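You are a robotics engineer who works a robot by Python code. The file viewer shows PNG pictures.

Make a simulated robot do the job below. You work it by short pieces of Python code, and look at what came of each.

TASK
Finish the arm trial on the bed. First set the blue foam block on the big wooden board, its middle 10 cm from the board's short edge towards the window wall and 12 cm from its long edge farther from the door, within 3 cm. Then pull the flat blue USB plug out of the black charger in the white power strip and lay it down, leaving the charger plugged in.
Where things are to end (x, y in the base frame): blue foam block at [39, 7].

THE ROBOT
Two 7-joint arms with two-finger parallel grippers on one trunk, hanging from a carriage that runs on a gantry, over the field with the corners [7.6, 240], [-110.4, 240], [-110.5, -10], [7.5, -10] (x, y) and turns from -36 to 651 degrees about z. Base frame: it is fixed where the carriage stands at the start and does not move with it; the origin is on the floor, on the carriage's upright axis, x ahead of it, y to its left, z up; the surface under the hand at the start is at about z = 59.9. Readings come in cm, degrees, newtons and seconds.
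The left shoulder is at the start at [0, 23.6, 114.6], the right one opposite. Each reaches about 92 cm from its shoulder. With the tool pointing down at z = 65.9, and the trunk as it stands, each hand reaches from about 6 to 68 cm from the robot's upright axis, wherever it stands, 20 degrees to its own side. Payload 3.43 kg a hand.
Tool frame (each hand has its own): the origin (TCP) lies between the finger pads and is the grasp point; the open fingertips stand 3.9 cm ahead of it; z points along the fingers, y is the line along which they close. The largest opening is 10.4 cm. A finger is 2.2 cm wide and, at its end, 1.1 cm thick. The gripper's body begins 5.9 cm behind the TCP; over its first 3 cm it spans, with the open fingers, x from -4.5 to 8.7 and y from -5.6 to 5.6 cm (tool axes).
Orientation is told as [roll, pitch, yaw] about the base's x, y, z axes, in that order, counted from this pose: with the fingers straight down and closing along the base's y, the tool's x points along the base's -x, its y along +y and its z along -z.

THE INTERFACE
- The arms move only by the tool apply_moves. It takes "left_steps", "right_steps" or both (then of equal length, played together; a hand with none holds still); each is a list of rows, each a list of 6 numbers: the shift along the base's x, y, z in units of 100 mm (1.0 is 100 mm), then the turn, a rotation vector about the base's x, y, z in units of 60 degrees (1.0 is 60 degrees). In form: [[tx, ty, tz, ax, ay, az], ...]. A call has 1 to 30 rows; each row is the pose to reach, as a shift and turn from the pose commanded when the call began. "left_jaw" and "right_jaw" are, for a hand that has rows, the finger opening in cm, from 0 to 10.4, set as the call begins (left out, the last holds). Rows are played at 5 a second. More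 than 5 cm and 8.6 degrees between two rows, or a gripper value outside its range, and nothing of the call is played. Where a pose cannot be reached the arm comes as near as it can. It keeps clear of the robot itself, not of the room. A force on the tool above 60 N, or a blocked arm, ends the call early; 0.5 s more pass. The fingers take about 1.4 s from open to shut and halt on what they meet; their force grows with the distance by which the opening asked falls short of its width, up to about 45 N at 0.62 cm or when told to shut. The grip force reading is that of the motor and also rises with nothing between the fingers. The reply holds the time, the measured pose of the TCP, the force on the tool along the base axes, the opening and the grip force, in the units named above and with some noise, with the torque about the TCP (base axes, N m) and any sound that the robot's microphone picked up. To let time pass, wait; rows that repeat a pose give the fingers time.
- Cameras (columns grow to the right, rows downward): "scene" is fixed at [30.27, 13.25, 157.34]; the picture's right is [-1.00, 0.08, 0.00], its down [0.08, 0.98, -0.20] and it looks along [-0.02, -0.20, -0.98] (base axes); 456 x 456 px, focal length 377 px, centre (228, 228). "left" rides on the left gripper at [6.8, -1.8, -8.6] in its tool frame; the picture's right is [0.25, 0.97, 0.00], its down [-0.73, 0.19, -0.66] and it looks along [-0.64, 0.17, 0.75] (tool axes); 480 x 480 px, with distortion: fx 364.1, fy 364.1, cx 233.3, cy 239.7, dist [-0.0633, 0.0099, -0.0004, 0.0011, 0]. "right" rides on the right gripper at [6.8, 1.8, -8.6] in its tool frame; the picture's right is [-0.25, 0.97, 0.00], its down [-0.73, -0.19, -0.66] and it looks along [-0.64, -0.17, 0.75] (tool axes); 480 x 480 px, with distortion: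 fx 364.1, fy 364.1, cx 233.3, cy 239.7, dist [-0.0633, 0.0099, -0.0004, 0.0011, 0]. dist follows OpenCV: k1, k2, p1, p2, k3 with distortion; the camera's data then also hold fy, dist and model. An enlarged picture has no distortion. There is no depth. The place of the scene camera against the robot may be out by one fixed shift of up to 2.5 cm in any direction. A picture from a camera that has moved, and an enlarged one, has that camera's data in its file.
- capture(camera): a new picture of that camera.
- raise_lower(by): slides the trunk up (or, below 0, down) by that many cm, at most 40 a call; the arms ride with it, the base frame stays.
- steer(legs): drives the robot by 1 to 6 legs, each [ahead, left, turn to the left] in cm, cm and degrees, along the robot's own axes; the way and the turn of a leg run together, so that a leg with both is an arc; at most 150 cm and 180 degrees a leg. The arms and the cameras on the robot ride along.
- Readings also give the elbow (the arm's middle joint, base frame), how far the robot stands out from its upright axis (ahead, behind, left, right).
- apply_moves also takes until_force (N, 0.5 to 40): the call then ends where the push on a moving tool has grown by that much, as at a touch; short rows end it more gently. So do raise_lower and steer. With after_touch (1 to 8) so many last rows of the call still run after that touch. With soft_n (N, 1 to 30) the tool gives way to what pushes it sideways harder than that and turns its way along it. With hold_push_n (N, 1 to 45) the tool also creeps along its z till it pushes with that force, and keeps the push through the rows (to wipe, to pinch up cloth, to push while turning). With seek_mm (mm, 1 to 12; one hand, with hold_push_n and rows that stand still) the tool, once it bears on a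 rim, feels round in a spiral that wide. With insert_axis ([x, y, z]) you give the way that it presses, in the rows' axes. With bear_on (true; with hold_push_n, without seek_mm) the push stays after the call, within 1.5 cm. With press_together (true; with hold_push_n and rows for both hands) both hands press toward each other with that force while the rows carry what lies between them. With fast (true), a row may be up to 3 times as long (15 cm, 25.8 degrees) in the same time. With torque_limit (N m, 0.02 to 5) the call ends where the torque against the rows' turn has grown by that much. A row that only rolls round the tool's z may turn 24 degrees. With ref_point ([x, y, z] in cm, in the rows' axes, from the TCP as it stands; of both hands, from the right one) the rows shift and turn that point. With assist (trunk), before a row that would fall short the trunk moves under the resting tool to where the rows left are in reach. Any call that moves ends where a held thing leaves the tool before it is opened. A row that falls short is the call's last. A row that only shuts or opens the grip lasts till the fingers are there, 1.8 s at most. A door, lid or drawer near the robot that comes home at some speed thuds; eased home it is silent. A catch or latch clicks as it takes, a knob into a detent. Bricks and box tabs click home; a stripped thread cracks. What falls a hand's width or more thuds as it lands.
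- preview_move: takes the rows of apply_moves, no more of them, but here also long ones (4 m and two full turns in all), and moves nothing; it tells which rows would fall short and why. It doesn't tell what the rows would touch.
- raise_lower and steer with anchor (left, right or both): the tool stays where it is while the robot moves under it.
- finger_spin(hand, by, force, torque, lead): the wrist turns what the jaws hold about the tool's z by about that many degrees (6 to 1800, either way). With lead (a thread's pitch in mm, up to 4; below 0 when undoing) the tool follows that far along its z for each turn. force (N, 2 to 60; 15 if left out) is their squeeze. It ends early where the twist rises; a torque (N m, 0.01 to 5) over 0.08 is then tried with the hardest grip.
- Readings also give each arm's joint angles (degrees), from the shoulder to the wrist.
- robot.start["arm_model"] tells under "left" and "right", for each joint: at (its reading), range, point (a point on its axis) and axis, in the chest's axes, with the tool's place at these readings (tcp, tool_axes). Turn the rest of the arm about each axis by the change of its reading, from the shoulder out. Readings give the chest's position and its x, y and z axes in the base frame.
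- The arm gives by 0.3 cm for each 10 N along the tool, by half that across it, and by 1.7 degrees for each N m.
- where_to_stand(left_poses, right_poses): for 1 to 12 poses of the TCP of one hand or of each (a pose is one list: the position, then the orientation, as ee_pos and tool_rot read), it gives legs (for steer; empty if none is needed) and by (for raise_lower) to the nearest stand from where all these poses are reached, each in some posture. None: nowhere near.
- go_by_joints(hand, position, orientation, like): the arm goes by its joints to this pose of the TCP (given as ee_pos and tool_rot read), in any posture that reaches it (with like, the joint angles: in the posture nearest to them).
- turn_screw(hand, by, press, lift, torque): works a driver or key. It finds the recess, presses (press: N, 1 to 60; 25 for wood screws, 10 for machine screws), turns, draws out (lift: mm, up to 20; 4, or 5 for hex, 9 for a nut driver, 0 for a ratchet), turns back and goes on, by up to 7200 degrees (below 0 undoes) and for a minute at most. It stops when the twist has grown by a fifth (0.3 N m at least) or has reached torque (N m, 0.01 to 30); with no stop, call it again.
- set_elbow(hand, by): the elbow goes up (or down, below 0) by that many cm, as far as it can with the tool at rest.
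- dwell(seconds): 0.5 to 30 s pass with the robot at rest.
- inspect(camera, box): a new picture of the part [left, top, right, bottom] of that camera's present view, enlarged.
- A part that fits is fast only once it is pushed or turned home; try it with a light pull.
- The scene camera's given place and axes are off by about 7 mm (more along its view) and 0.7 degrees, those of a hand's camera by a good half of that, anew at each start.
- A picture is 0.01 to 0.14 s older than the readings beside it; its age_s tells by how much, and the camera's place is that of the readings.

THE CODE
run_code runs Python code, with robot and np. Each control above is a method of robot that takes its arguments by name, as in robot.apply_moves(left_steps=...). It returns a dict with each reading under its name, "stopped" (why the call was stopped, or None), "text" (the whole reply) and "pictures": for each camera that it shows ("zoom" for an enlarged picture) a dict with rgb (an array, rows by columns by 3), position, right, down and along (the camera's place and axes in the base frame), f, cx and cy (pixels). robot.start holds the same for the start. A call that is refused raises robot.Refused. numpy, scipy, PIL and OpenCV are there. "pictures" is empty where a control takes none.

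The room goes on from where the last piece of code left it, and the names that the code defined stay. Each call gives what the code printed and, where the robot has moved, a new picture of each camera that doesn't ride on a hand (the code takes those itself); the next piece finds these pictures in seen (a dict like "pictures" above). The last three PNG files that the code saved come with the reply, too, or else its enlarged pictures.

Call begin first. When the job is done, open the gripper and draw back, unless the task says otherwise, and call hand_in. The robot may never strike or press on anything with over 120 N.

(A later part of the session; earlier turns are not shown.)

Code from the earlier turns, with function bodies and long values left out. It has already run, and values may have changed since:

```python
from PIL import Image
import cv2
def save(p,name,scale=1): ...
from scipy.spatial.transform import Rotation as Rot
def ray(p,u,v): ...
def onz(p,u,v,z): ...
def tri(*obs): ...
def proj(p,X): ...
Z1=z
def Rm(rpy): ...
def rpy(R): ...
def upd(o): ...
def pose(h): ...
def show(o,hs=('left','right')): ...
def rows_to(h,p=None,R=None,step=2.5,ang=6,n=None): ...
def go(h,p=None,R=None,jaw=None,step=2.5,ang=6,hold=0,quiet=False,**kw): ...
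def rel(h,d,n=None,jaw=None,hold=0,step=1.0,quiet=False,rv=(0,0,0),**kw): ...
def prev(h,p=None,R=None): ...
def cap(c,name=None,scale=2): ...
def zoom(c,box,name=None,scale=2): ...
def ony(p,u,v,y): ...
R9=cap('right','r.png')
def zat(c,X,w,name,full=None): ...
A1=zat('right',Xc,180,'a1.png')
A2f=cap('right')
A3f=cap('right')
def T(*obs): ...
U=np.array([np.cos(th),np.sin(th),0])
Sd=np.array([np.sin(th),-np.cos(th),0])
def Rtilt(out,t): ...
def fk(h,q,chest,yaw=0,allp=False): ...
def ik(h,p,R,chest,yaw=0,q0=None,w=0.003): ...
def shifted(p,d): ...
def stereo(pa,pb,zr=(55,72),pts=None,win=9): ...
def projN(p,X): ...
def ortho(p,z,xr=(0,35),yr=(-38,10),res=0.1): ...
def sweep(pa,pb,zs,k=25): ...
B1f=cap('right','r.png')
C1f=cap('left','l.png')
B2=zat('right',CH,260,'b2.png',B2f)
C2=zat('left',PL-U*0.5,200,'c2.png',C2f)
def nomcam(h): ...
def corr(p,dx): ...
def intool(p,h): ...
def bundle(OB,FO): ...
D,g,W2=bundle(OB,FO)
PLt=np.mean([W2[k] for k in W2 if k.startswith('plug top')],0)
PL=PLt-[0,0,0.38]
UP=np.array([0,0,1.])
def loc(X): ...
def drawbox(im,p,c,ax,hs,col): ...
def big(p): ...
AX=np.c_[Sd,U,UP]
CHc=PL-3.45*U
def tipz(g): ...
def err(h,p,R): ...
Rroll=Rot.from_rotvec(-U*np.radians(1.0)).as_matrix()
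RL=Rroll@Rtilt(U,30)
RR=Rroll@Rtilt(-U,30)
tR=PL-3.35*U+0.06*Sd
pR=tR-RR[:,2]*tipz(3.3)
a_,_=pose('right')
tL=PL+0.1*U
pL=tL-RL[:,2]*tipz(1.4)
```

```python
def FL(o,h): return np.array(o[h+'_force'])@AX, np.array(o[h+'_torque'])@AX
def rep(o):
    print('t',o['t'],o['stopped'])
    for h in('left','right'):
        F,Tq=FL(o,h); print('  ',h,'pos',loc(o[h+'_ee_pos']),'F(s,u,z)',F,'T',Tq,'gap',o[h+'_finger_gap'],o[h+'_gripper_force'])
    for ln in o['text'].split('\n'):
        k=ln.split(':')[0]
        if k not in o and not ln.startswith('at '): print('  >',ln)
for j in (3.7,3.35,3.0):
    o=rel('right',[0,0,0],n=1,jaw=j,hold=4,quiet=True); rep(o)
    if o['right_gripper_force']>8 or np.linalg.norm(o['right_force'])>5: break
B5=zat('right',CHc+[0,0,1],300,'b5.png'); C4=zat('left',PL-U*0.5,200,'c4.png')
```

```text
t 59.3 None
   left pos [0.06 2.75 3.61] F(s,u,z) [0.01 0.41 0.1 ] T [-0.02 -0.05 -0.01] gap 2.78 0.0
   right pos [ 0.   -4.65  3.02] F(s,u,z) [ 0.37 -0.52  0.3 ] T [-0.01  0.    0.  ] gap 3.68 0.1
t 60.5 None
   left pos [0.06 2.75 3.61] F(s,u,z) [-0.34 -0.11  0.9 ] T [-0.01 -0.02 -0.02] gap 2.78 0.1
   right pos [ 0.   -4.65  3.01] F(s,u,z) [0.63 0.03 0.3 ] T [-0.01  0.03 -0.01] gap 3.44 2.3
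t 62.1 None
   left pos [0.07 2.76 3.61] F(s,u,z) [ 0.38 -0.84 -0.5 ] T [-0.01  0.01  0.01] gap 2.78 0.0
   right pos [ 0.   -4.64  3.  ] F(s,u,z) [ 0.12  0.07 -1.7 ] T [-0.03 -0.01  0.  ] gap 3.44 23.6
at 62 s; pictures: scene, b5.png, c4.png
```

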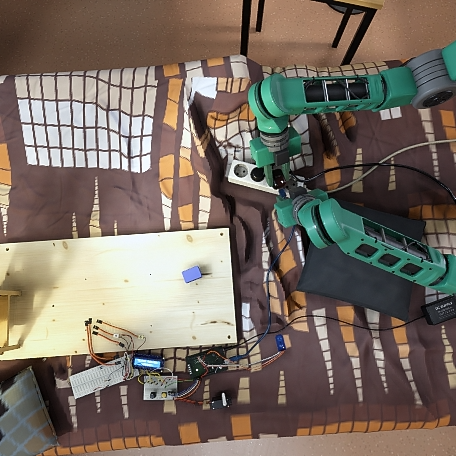

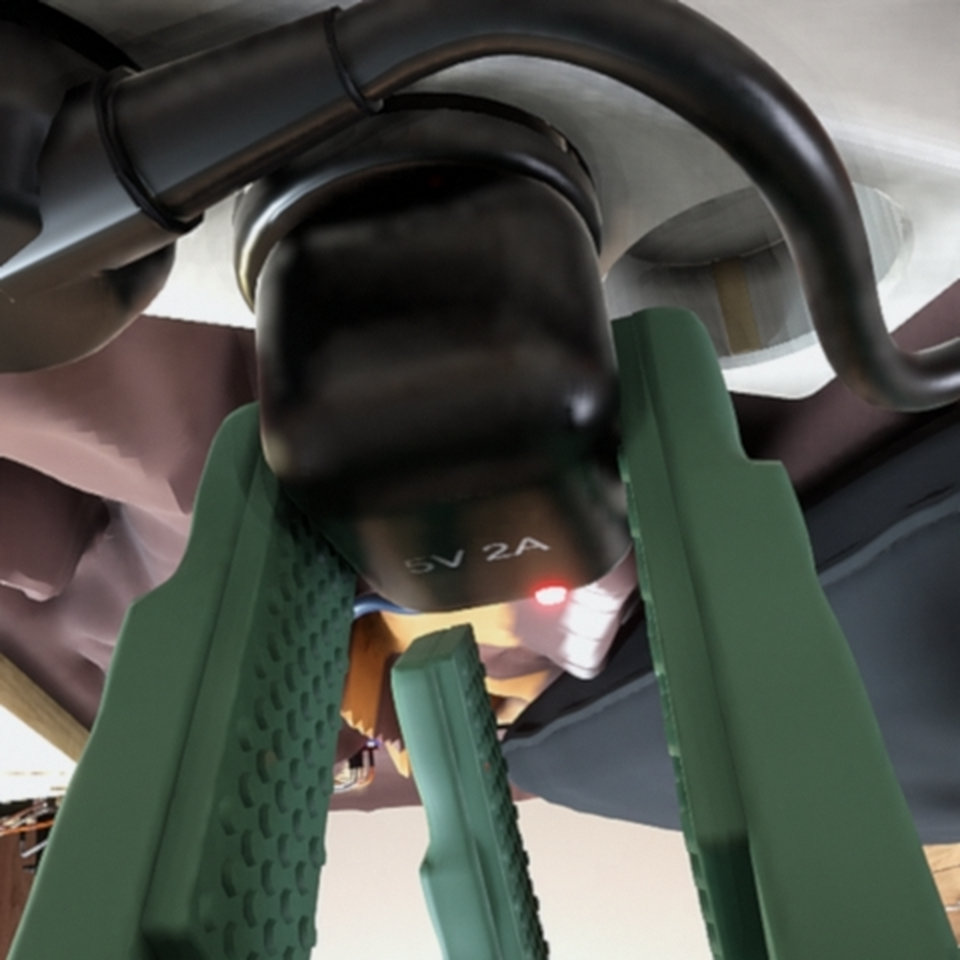

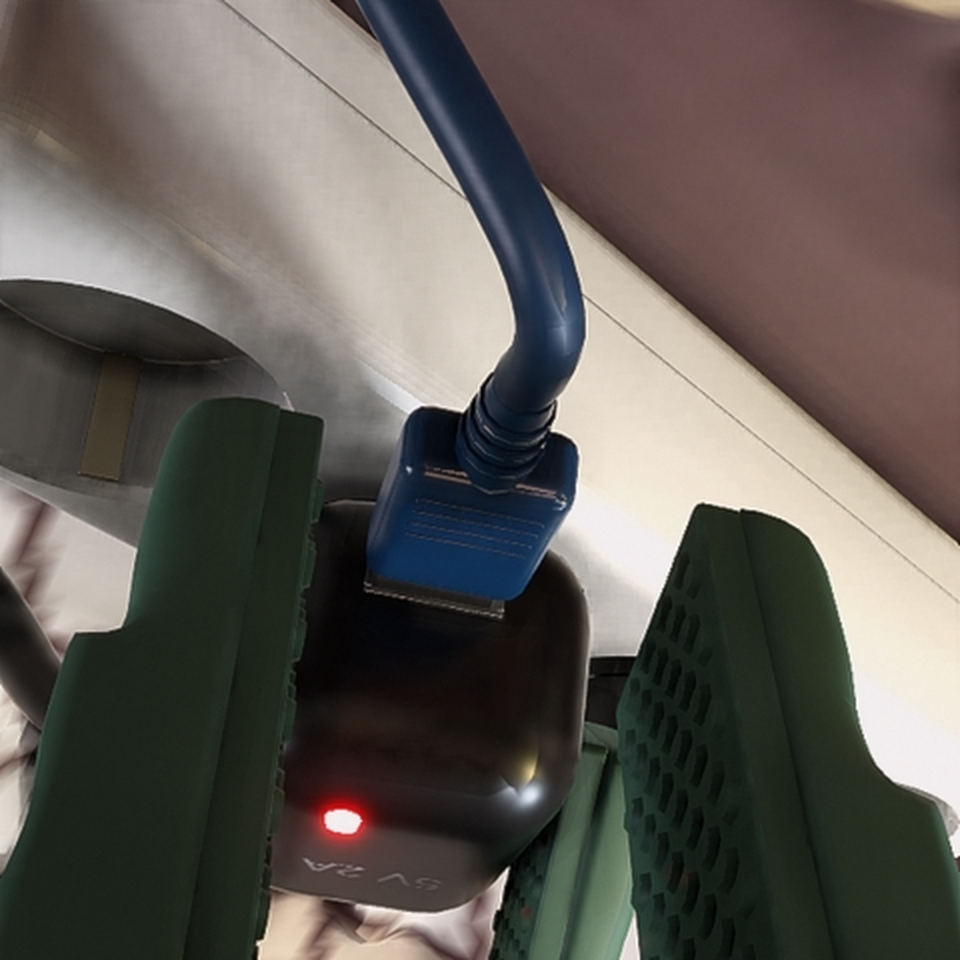

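```python
o=rel('right',[0,0,-0.08],n=1,jaw=2.65,hold=4,quiet=True); rep(o)
C5=zat('left',PL-U*0.5,200,'c5.png')
q=corr(C4,D['left'])
def onu(p,u_,v_,uu):
    o_,d=ray(p,u_/2,v_/2); return loc(o_+d*((PL+uu*U-o_)@U)/(d@U))
print(onu(q,408,470,0.98),onu(q,566,502,0.98))
q=corr(C2,D['left']);print(onu(q,394,434,0.98),onu(q,529,467,0.98))
a_,_=pose('left')
o=rel('left',(pL-1.0*RL[:,2]+0.1*U)-a_,step=0.4,hold=2,until_force=3,quiet=True); rep(o); err('left',pL,RL)
C6=zat('left',PL-U*0.5,200,'c6.png')
```

```text
t 63.5 None
   left pos [0.06 2.76 3.61] F(s,u,z) [ 0.38 -0.11  0.1 ] T [0.01 0.01 0.02] gap 2.78 0.1
   right pos [ 0.01 -4.63  3.  ] F(s,u,z) [-0.15  0.56  0.2 ] T [0.   0.04 0.03] gap 3.44 43.3
[-0.75  0.98  0.41] [0.64 0.98 0.39]
[-0.73  0.98  0.32] [0.63 0.98 0.35]
t 64.9 None
   left pos [-0.21  1.88  2.54] F(s,u,z) [ 0.45 -0.96  0.1 ] T [-0.03 -0.03 -0.02] gap 2.78 0.0
   right pos [ 0.01 -4.63  3.  ] F(s,u,z) [ 0.03  0.1  -0.7 ] T [-0.02  0.06  0.  ] gap 3.44 43.2
left err s,u,z [-0.17  0.66  0.99] rot [-0.1   0.22  0.05]
at 65 s; pictures: scene, c5.png, c6.png
```

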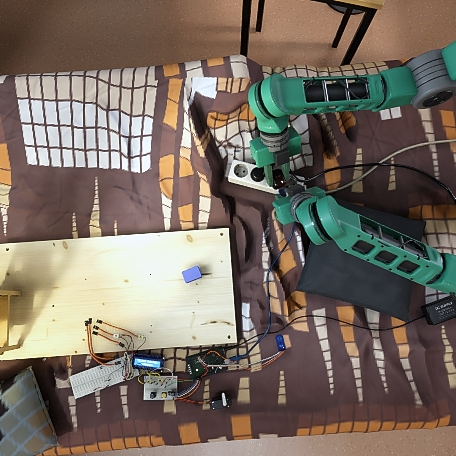

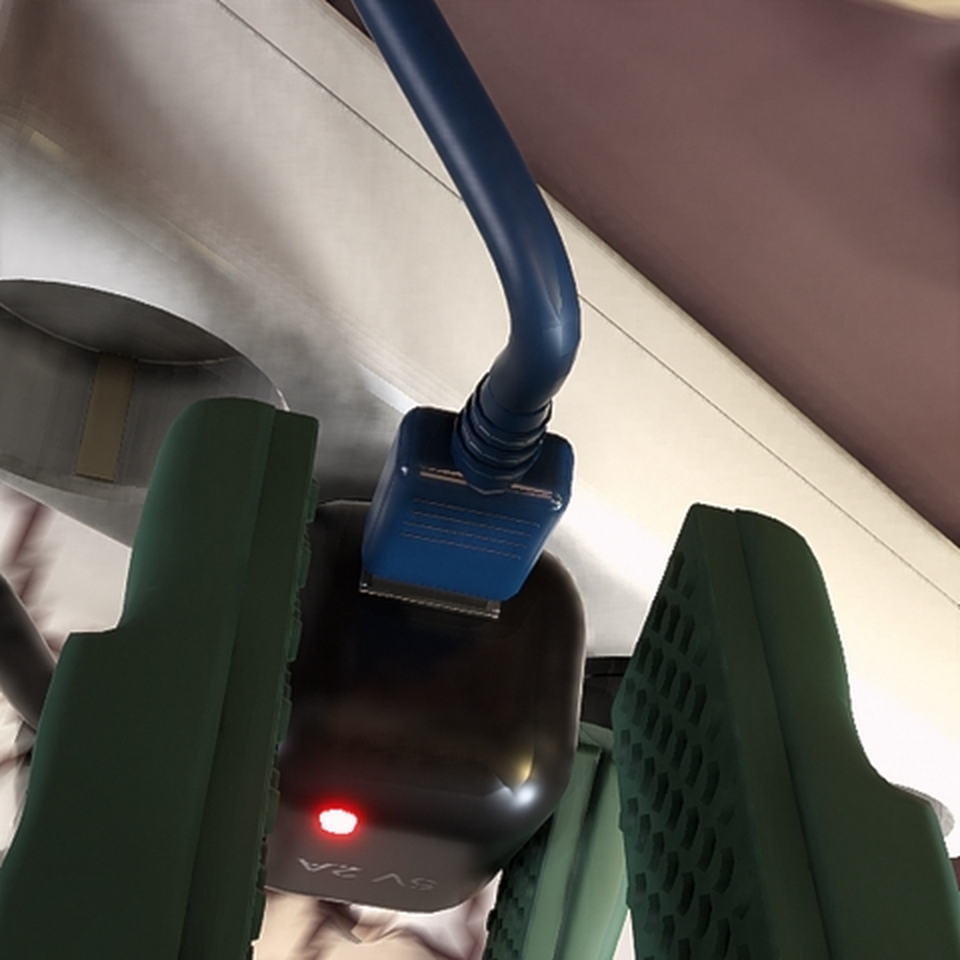

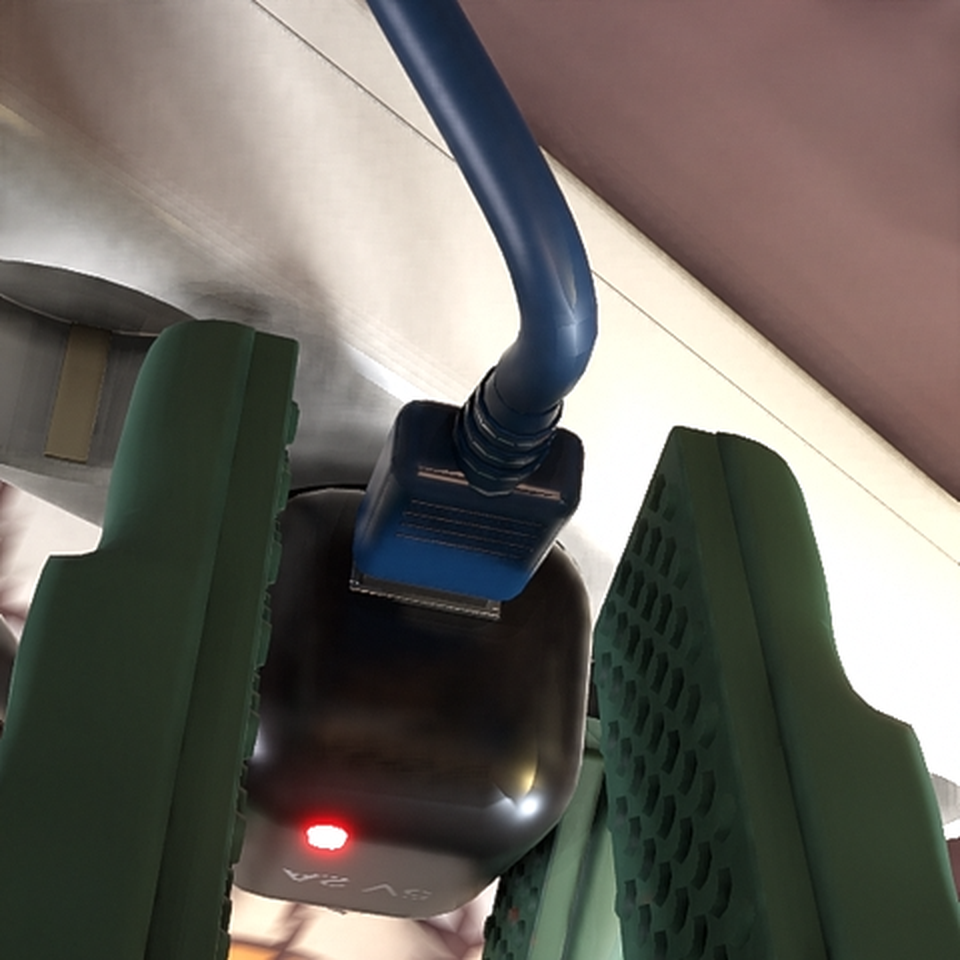

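```python
pL=pL-0.05*Sd+0.05*UP
a_,_=pose('left'); d_=pL-a_; d_=d_-0.04*Sd; print(d_@AX)
o=rel('left',[0,0,0],n=1,jaw=2.25,hold=3,quiet=True)
o=rel('left',d_,step=0.3,hold=2,until_force=3,quiet=True); rep(o); err('left',pL,RL)
C7=zat('left',PL-U*0.5,200,'c7.png'); Z5=zoom('scene',[240,148,316,224],'z5.png')
```

```text
[ 0.08 -0.66 -0.94]
t 67.7 None
   left pos [-0.05  1.33  1.63] F(s,u,z) [ 0.04 -0.95 -0.3 ] T [0.01 0.01 0.03] gap 2.29 0.0
   right pos [ 0.01 -4.63  3.  ] F(s,u,z) [ 0.7   0.63 -0.1 ] T [-0.01 -0.02  0.  ] gap 3.44 42.8
left err s,u,z [0.03 0.11 0.03] rot [-0.1   0.22  0.05]
at 68 s; pictures: scene, c7.png, z5.png
```

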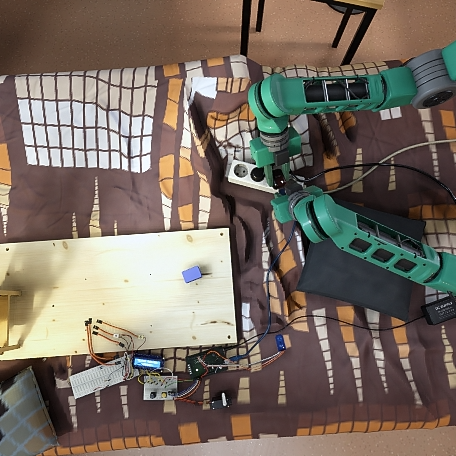

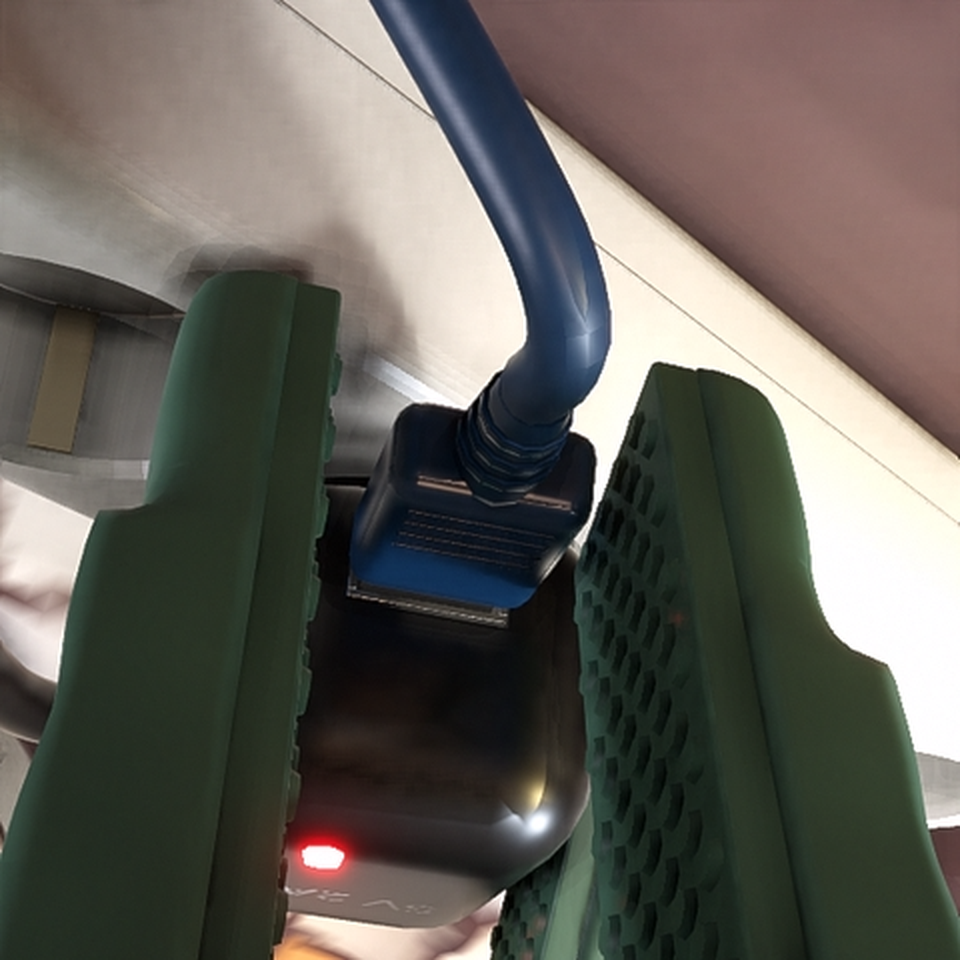

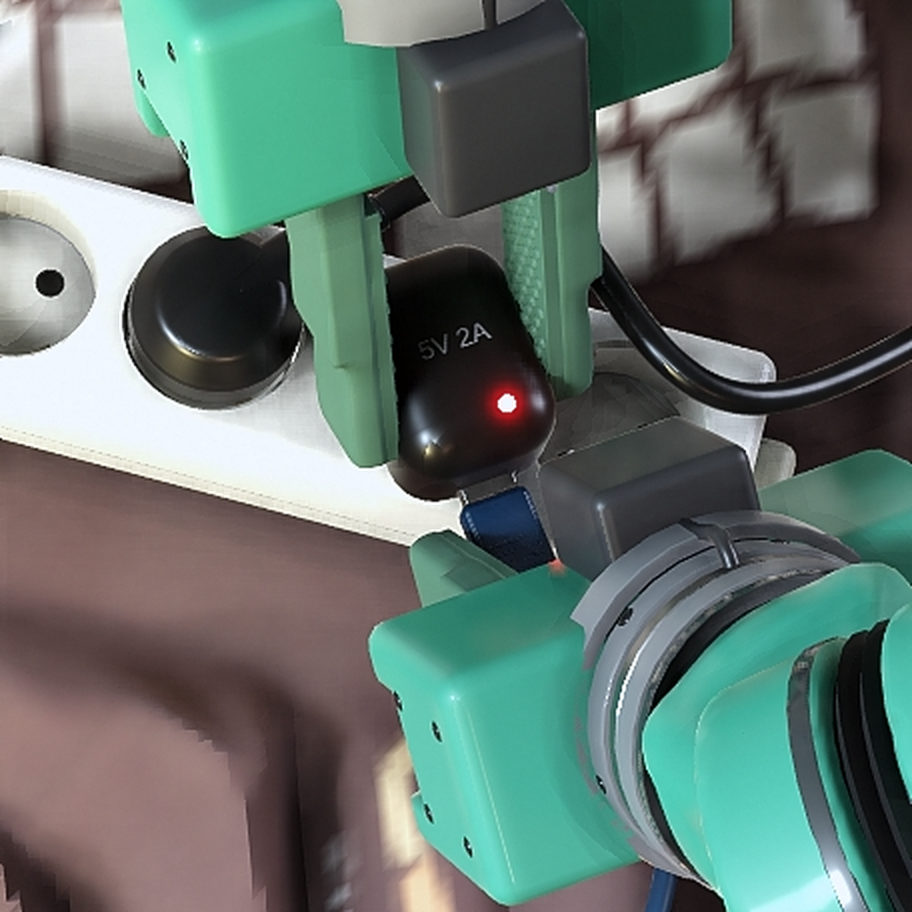

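```python
for j in (1.8,1.45,1.1):
    o=rel('left',[0,0,0],n=1,jaw=j,hold=4,quiet=True); rep(o)
    if o['left_gripper_force']>8 or np.linalg.norm(o['left_force'])>4: break
C8=zat('left',PL-U*0.5,200,'c8.png')
```

```text
t 69.1 None
   left pos [-0.06  1.34  1.63] F(s,u,z) [0.3  0.33 0.5 ] T [-0.03 -0.01 -0.03] gap 1.75 0.1
   right pos [-0.   -4.63  2.99] F(s,u,z) [ 0.52  0.37 -0.3 ] T [ 0.01  0.01 -0.01] gap 3.44 43.3
t 70.3 None
   left pos [-0.01  1.31  1.62] F(s,u,z) [ 0.8  -0.85 -0.5 ] T [-0.05 -0.05  0.02] gap 1.57 7.8
   right pos [-0.01 -4.64  2.99] F(s,u,z) [-1.03  0.4   1.1 ] T [0.03 0.05 0.  ] gap 3.44 43.2
t 71.9 None
   left pos [-0.02  1.32  1.61] F(s,u,z) [ 2.31 -1.39  0.3 ] T [-0.02 -0.07  0.09] gap 1.57 27.9
   right pos [-0.01 -4.64  2.99] F(s,u,z) [-2.39  0.37  0.3 ] T [-0.    0.06  0.04] gap 3.44 43.4
at 72 s; pictures: scene, c8.png
```

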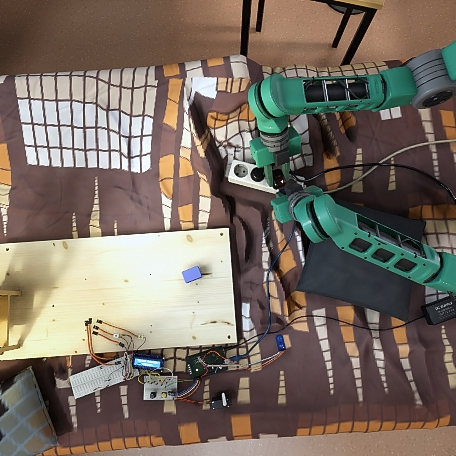

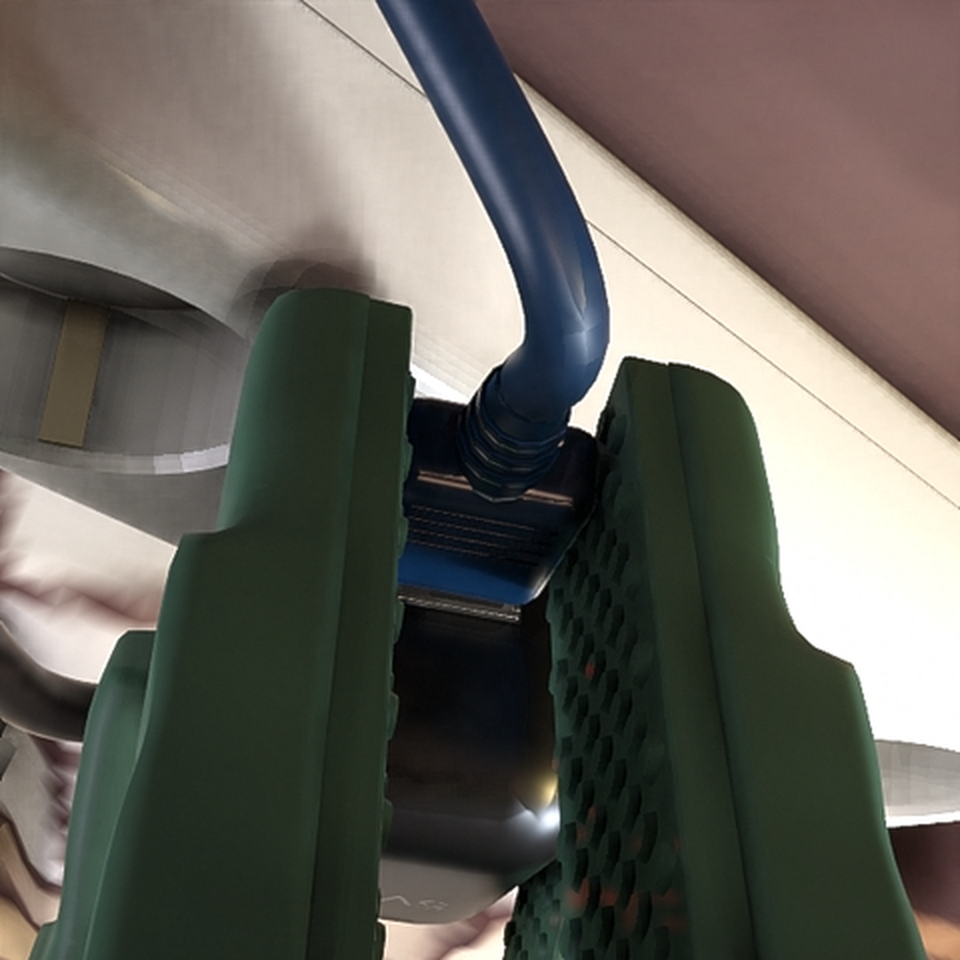

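```python
o=rel('left',0.06*Sd,n=1,hold=2,quiet=True); rep(o)
for i in range(4):
    o=rel('left',0.25*U,n=2,hold=1,quiet=True); rep(o)
    F,_=FL(o,'left')
    if abs(F[1])>20 or abs(F[0])>6 or abs(F[2])>6 or o['stopped']: break
C9=zat('left',PL-U*0.5,200,'c9.png'); Z6=zoom('scene',[240,148,316,224],'z6.png')
```

```text
t 72.6 None
   left pos [-0.01  1.31  1.61] F(s,u,z) [0.11 0.38 0.2 ] T [-0.07 -0.04  0.06] gap 1.57 27.2
   right pos [-0.   -4.63  2.99] F(s,u,z) [-1.74  0.81  1.1 ] T [0.   0.05 0.  ] gap 3.44 43.1
t 73.3 None
   left pos [-0.02  1.35  1.6 ] F(s,u,z) [ 0.44 -4.29 -0.1 ] T [-0.07  0.   -0.01] gap 1.57 28.0
   right pos [-0.01 -4.61  3.  ] F(s,u,z) [-1.16  2.83  0.1 ] T [-0.03  0.04 -0.02] gap 3.44 42.7
t 74.0 None
   left pos [-0.12  1.39  1.56] F(s,u,z) [-0.1  -8.71 -0.3 ] T [-0.08 -0.03 -0.03] gap 1.57 27.9
   right pos [ 0.06 -4.41  3.01] F(s,u,z) [ 0.29  6.47 -0.1 ] T [ 0.09  0.08 -0.03] gap 3.44 43.0
t 74.7 None
   left pos [0.04 1.76 1.59] F(s,u,z) [-1.23 -8.28 -1.  ] T [-0.1   0.01 -0.04] gap 1.57 28.4
   right pos [ 0.04 -4.38  3.  ] F(s,u,z) [ 1.33  7.53 -0.7 ] T [ 0.2   0.01 -0.02] gap 3.44 43.1
t 75.9 None
   left pos [-0.02  2.37  1.6 ] F(s,u,z) [ 0.26 -0.18  0.3 ] T [-0.03 -0.02 -0.02] gap 1.57 27.8
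   right pos [ 0.15 -4.4   3.02] F(s,u,z) [-1.58  4.3   1.  ] T [0.16 0.08 0.04] gap 3.44 43.0
at 76 s; pictures: scene, c9.png, z6.png
```

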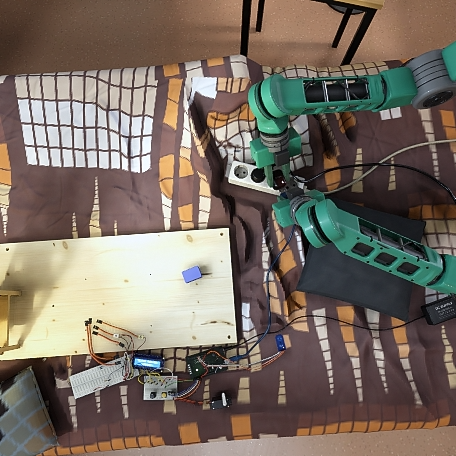

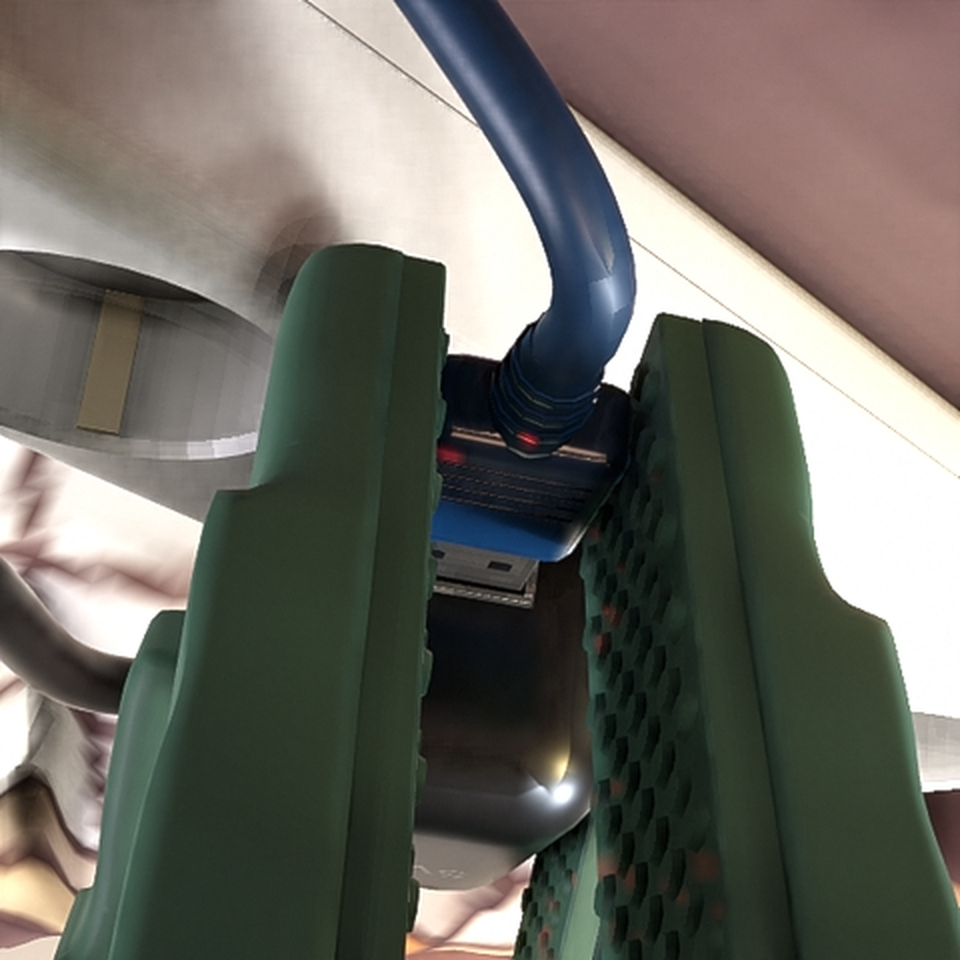

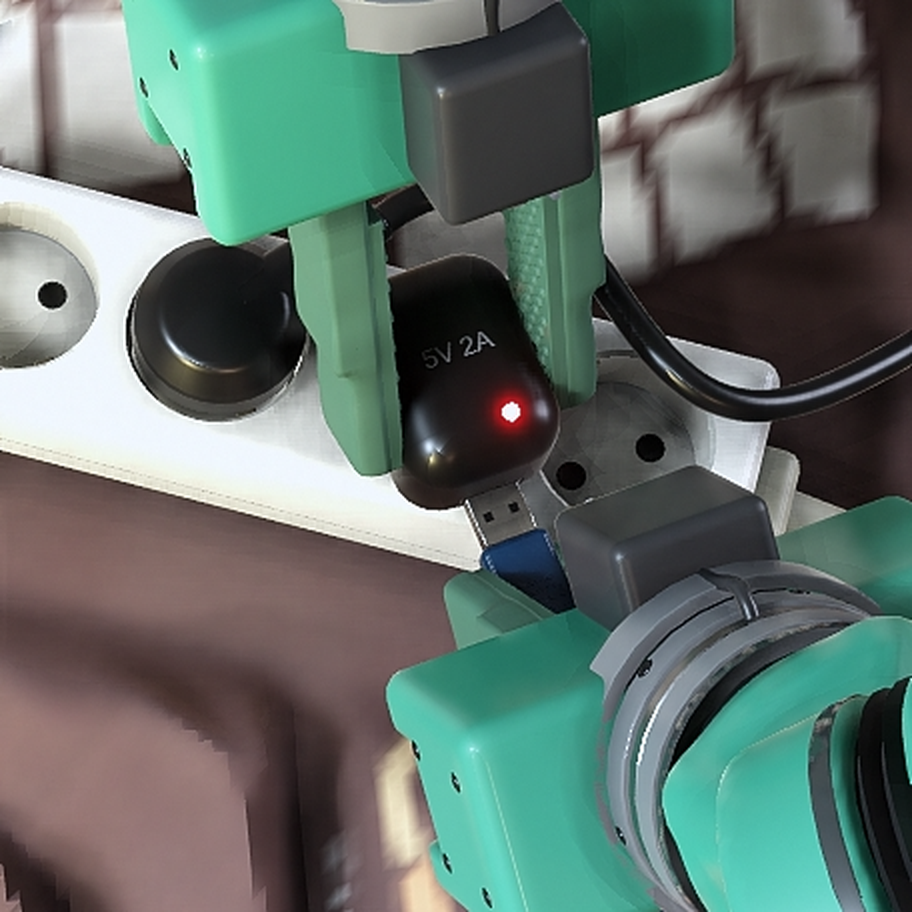

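```python
o=rel('left',0.6*U,n=3,hold=1,quiet=True,until_force=10); rep(o)
o=rel('left',2.0*U,n=5,hold=1,quiet=True,until_force=6); rep(o)
C10=cap('left','l.png'); Z7=zoom('scene',[235,150,345,260],'z7.png'); S3=cap('scene','s.png')
```

```text
t 76.9 None
   left pos [0.09 2.76 1.63] F(s,u,z) [ 0.1  -0.03 -0.3 ] T [-0.    0.02  0.03] gap 1.57 27.6
   right pos [ 0.06 -4.47  2.93] F(s,u,z) [-0.96  1.73  0.6 ] T [0.14 0.01 0.09] gap 3.44 42.7
t 78.3 None
   left pos [0.09 4.92 1.57] F(s,u,z) [ 0.3 -0.4  0. ] T [-0.    0.02  0.02] gap 1.57 27.7
   right pos [ 0.06 -4.47  2.93] F(s,u,z) [0.66 2.31 0.4 ] T [0.12 0.04 0.01] gap 3.44 43.1
at 78 s; pictures: scene, l.png, z7.png, s.png
```

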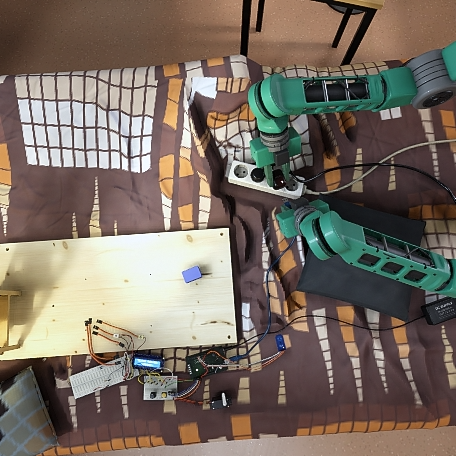

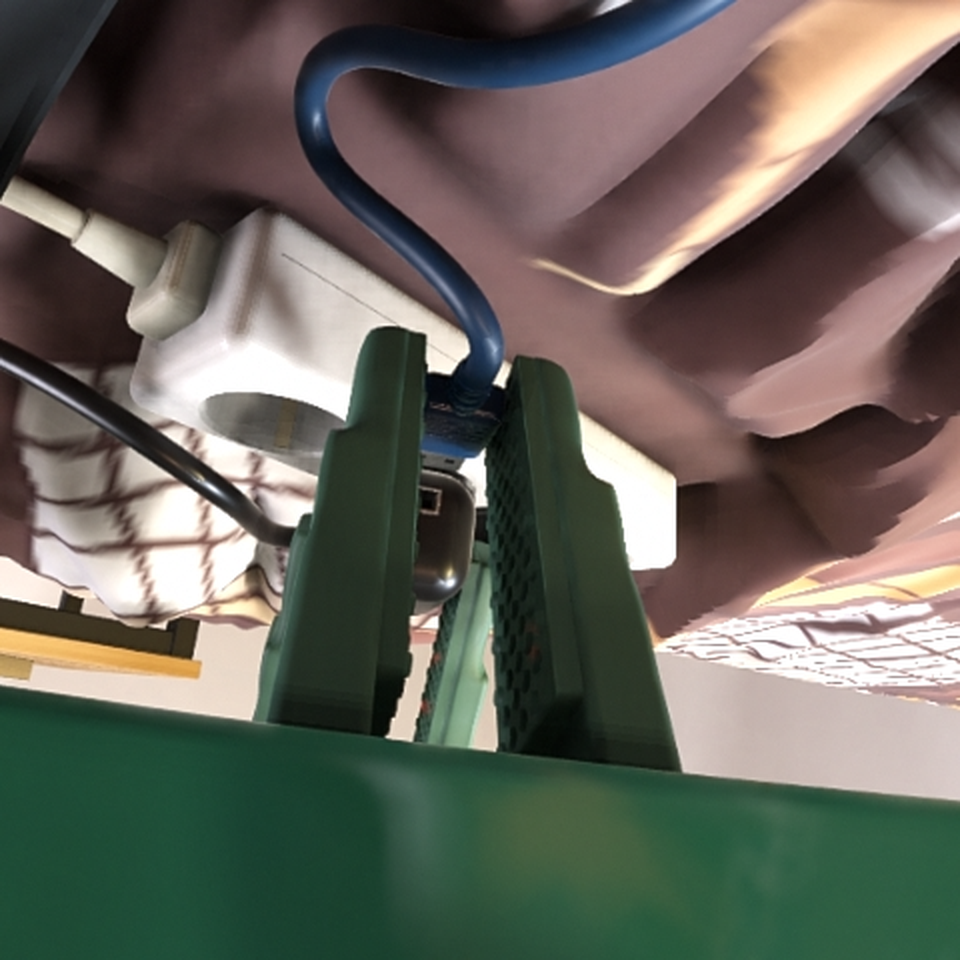

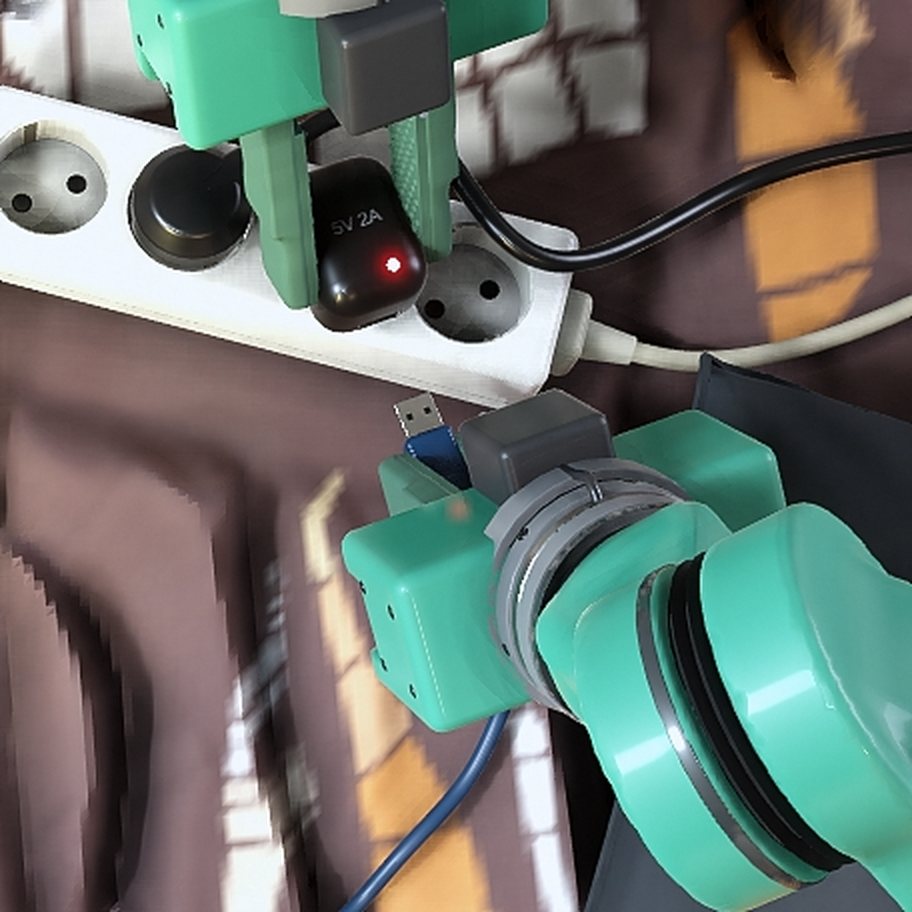

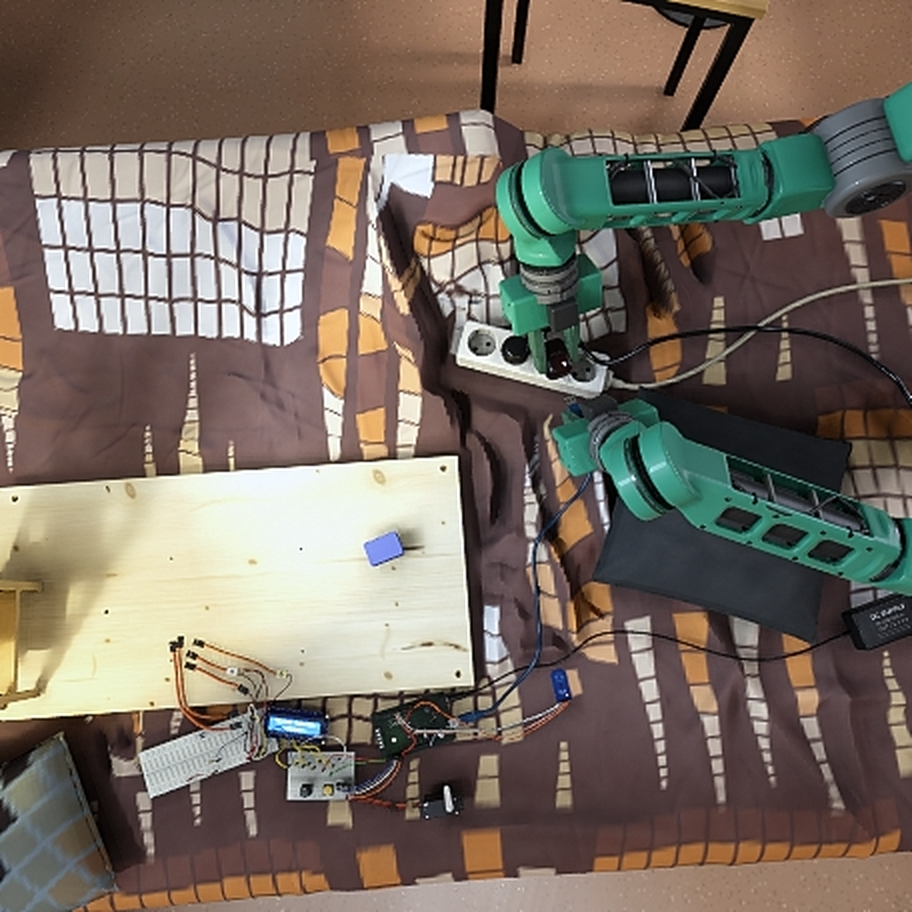

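```python
o=rel('right',[0,0,0],n=1,jaw=3.8,hold=3,quiet=True); rep(o)
o=rel('right',[0,0,0],n=1,jaw=4.6,hold=3,quiet=True); rep(o)
o=rel('right',-4*RR[:,2],step=0.7,quiet=True,until_force=4); rep(o)
o=rel('right',-5*RR[:,2],step=1.2,quiet=True); rep(o)
B6=cap('right','r.png')
Z8=zoom('scene',[240,148,316,224],'z8.png')
V=[corr(R9,D['right']),corr(A3f,D['right']),corr(C1f,D['left']),corr(B1f,D['right']),corr(A2f,D['right'])]
ims=[]
for p in (V[0],V[1],V[2],shifted(Z1,np.array([0.1,2.4,0]))):
    im=ortho(p,59.3,xr=(4,30),yr=(-16,8),res=0.055).copy()
    for x in range(5,30,5):
        for y in range(-15,8,5): cv2.circle(im,(int((30-x)/0.055),int((y+16)/0.055)),2,(0,255,0),-1)
    ims.append(im)
Image.fromarray(np.vstack([np.hstack(ims[:2]),np.hstack(ims[2:])])).save('orth.png')
```

```text
t 79.9 None
   left pos [-0.11  4.86  1.62] F(s,u,z) [-0.95 -0.77  0.5 ] T [0.01 0.02 0.02] gap 1.57 27.6
   right pos [-0.06 -4.58  2.89] F(s,u,z) [-0.8   0.85 -0.4 ] T [-0.   -0.04 -0.02] gap 3.8 0.0
t 81.3 None
   left pos [-0.11  4.87  1.62] F(s,u,z) [ 0.1  -0.76 -0.5 ] T [-0.01 -0.03  0.02] gap 1.57 27.4
   right pos [-0.06 -4.59  2.89] F(s,u,z) [-0.95 -0.77  0.2 ] T [ 0.01 -0.01  0.01] gap 4.58 0.1
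t 83.3 None
   left pos [-0.1   4.86  1.62] F(s,u,z) [-0.87  0.25  0.1 ] T [-0.01  0.01 -0.01] gap 1.57 27.7
   right pos [ 0.   -6.65  6.29] F(s,u,z) [-0.55 -0.47 -0.3 ] T [-0.01  0.01  0.  ] gap 4.58 0.1
t 84.8 None
   left pos [-0.11  4.86  1.61] F(s,u,z) [-0.73 -0.73  0.  ] T [-0.01 -0.01 -0.01] gap 1.57 27.4
   right pos [-0.12 -8.99 10.72] F(s,u,z) [0.22 0.04 0.2 ] T [-0.    0.02 -0.01] gap 4.58 0.0
at 85 s; pictures: scene, r.png, z8.png, orth.png
```

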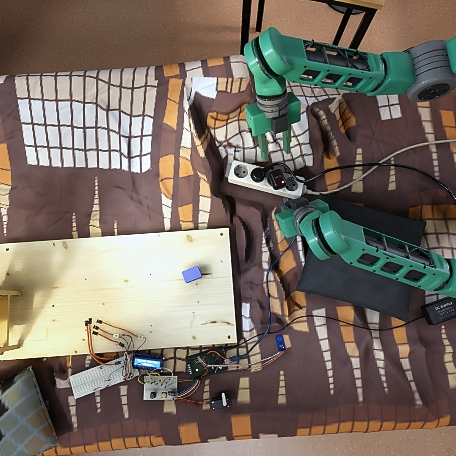

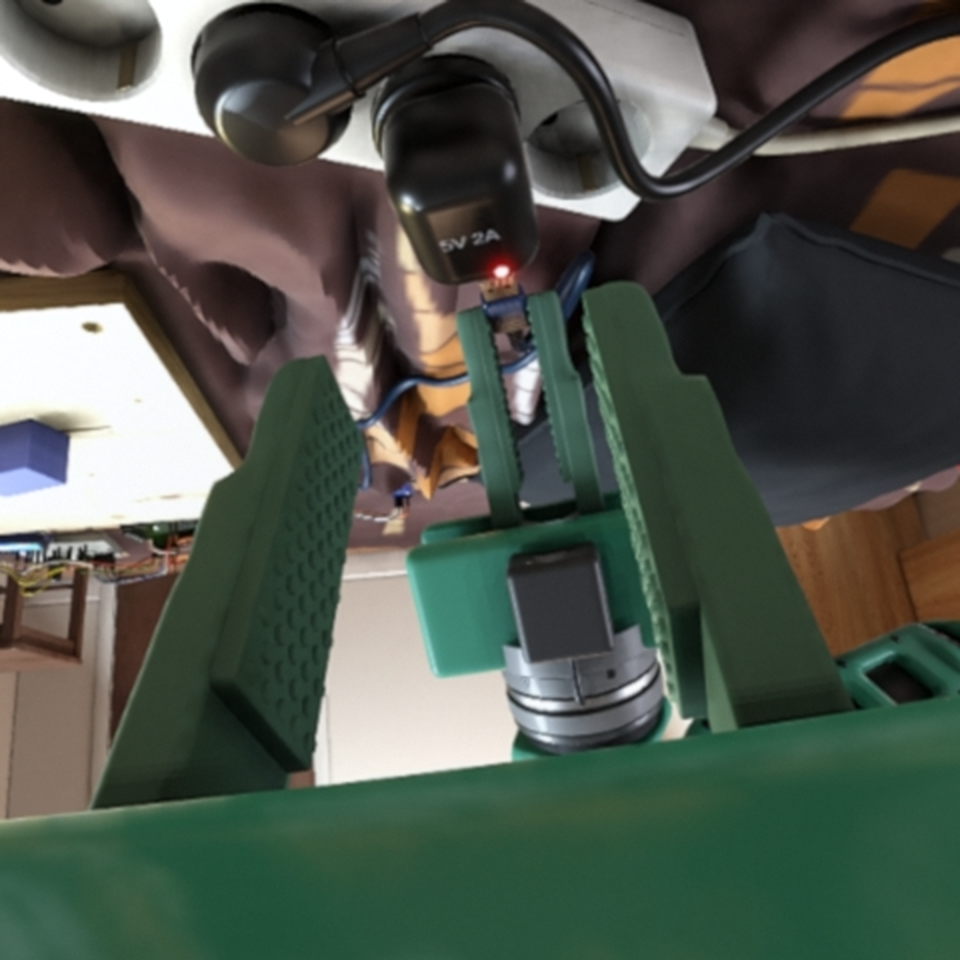

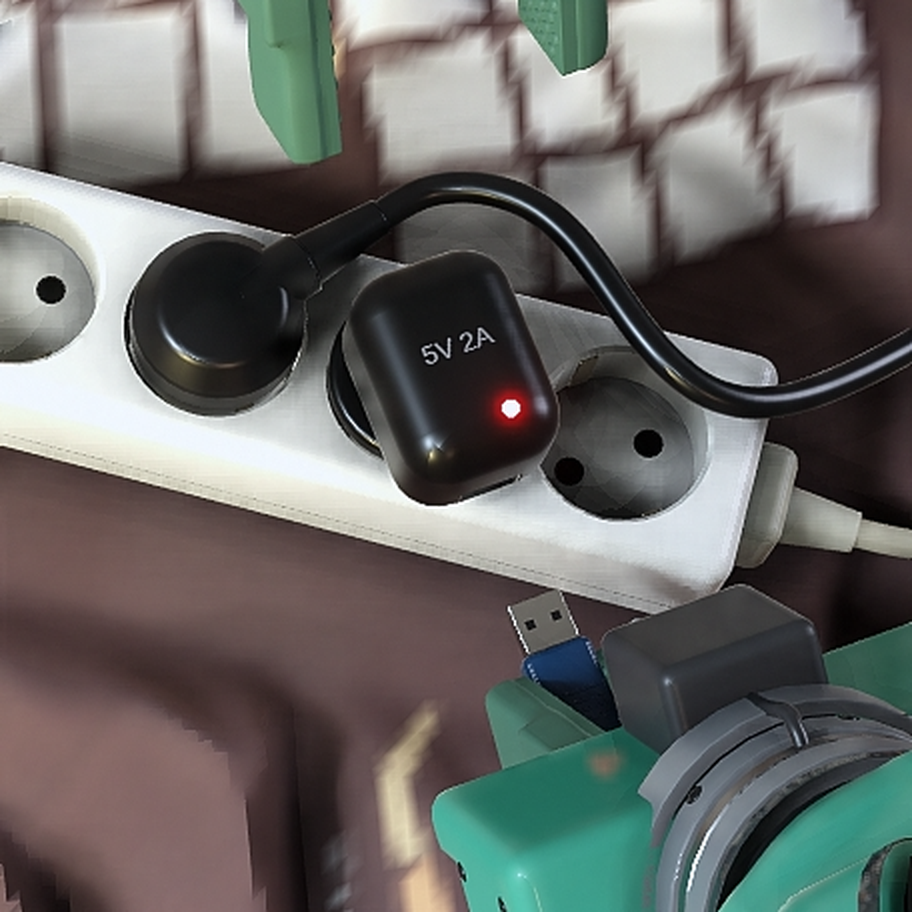

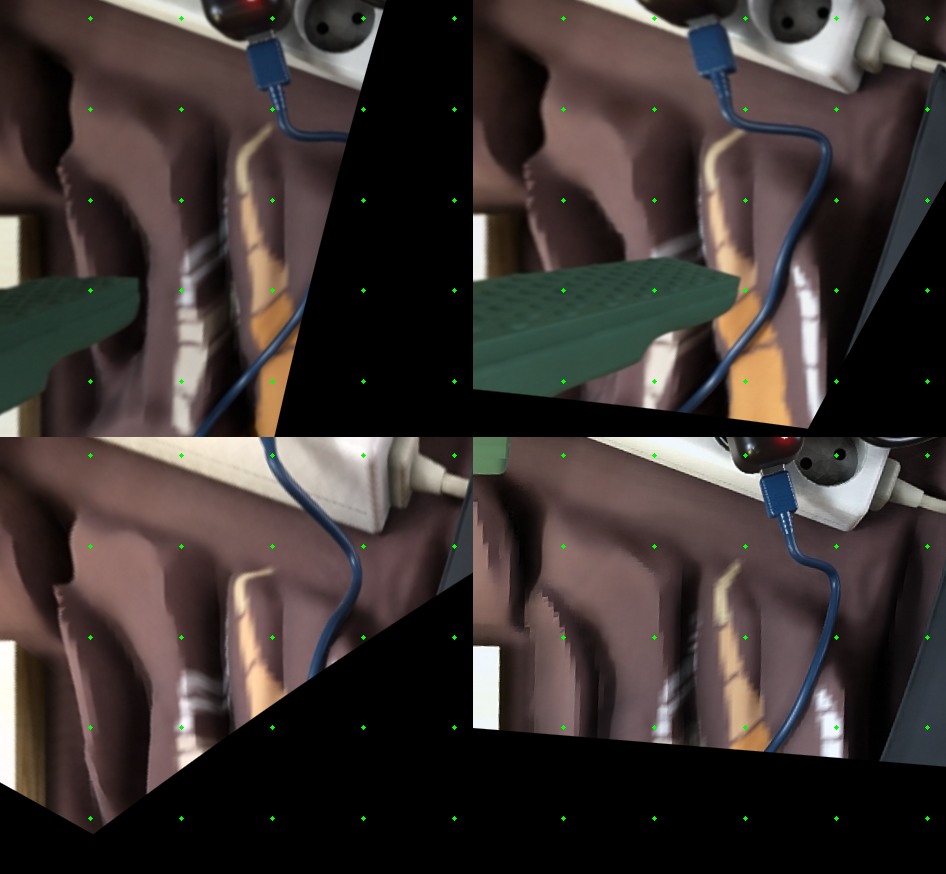

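```python
a_,Ra=pose('left')
plugT=Ra.T@((PL+ (4.86-1.31)*U-0.1*Sd)-a_); print('plug in tool',plugT)
RL2=Rtilt(U,15)
tgt=np.array([15.0,-6.2,63.3])
p2=tgt-RL2@plugT; prev('left',p2,RL2)
o=go('left',p2,RL2,step=0.5,ang=2,hold=1,until_force=5,quiet=True); rep(o)
C11=cap('left','l0.png')
o=rel('left',[0,0,-2.0],step=0.25,hold=1,until_force=2,quiet=True); rep(o)
a_,Ra=pose('left'); print('plug',a_+Ra@plugT)
C12=cap('left','l.png'); B7=zat('right',a_+Ra@plugT,160,'r.png')
```

```text
plug in tool [-0.32 -0.02  2.05]
every row is in reach
t 87.0 None
   left pos [2.46 5.75 1.34] F(s,u,z) [ 0.08  0.29 -0.2 ] T [ 0.01  0.01 -0.01] gap 1.57 27.2
   right pos [-0.14 -8.99 10.69] F(s,u,z) [ 0.36 -0.21  0.3 ] T [ 0.   -0.02  0.  ] gap 4.58 0.0
t 89.2 None
   left pos [ 2.49  5.65 -0.79] F(s,u,z) [ 0.15 -0.56  0.5 ] T [ 0.01 -0.    0.04] gap 1.57 28.1
   right pos [-0.12 -8.98 10.69] F(s,u,z) [ 0.49 -0.45 -0.5 ] T [ 0.03 -0.03 -0.01] gap 4.58 0.1
plug [15.08 -6.18 61.25]
at 89 s; pictures: scene, l0.png, l.png, r.png
```

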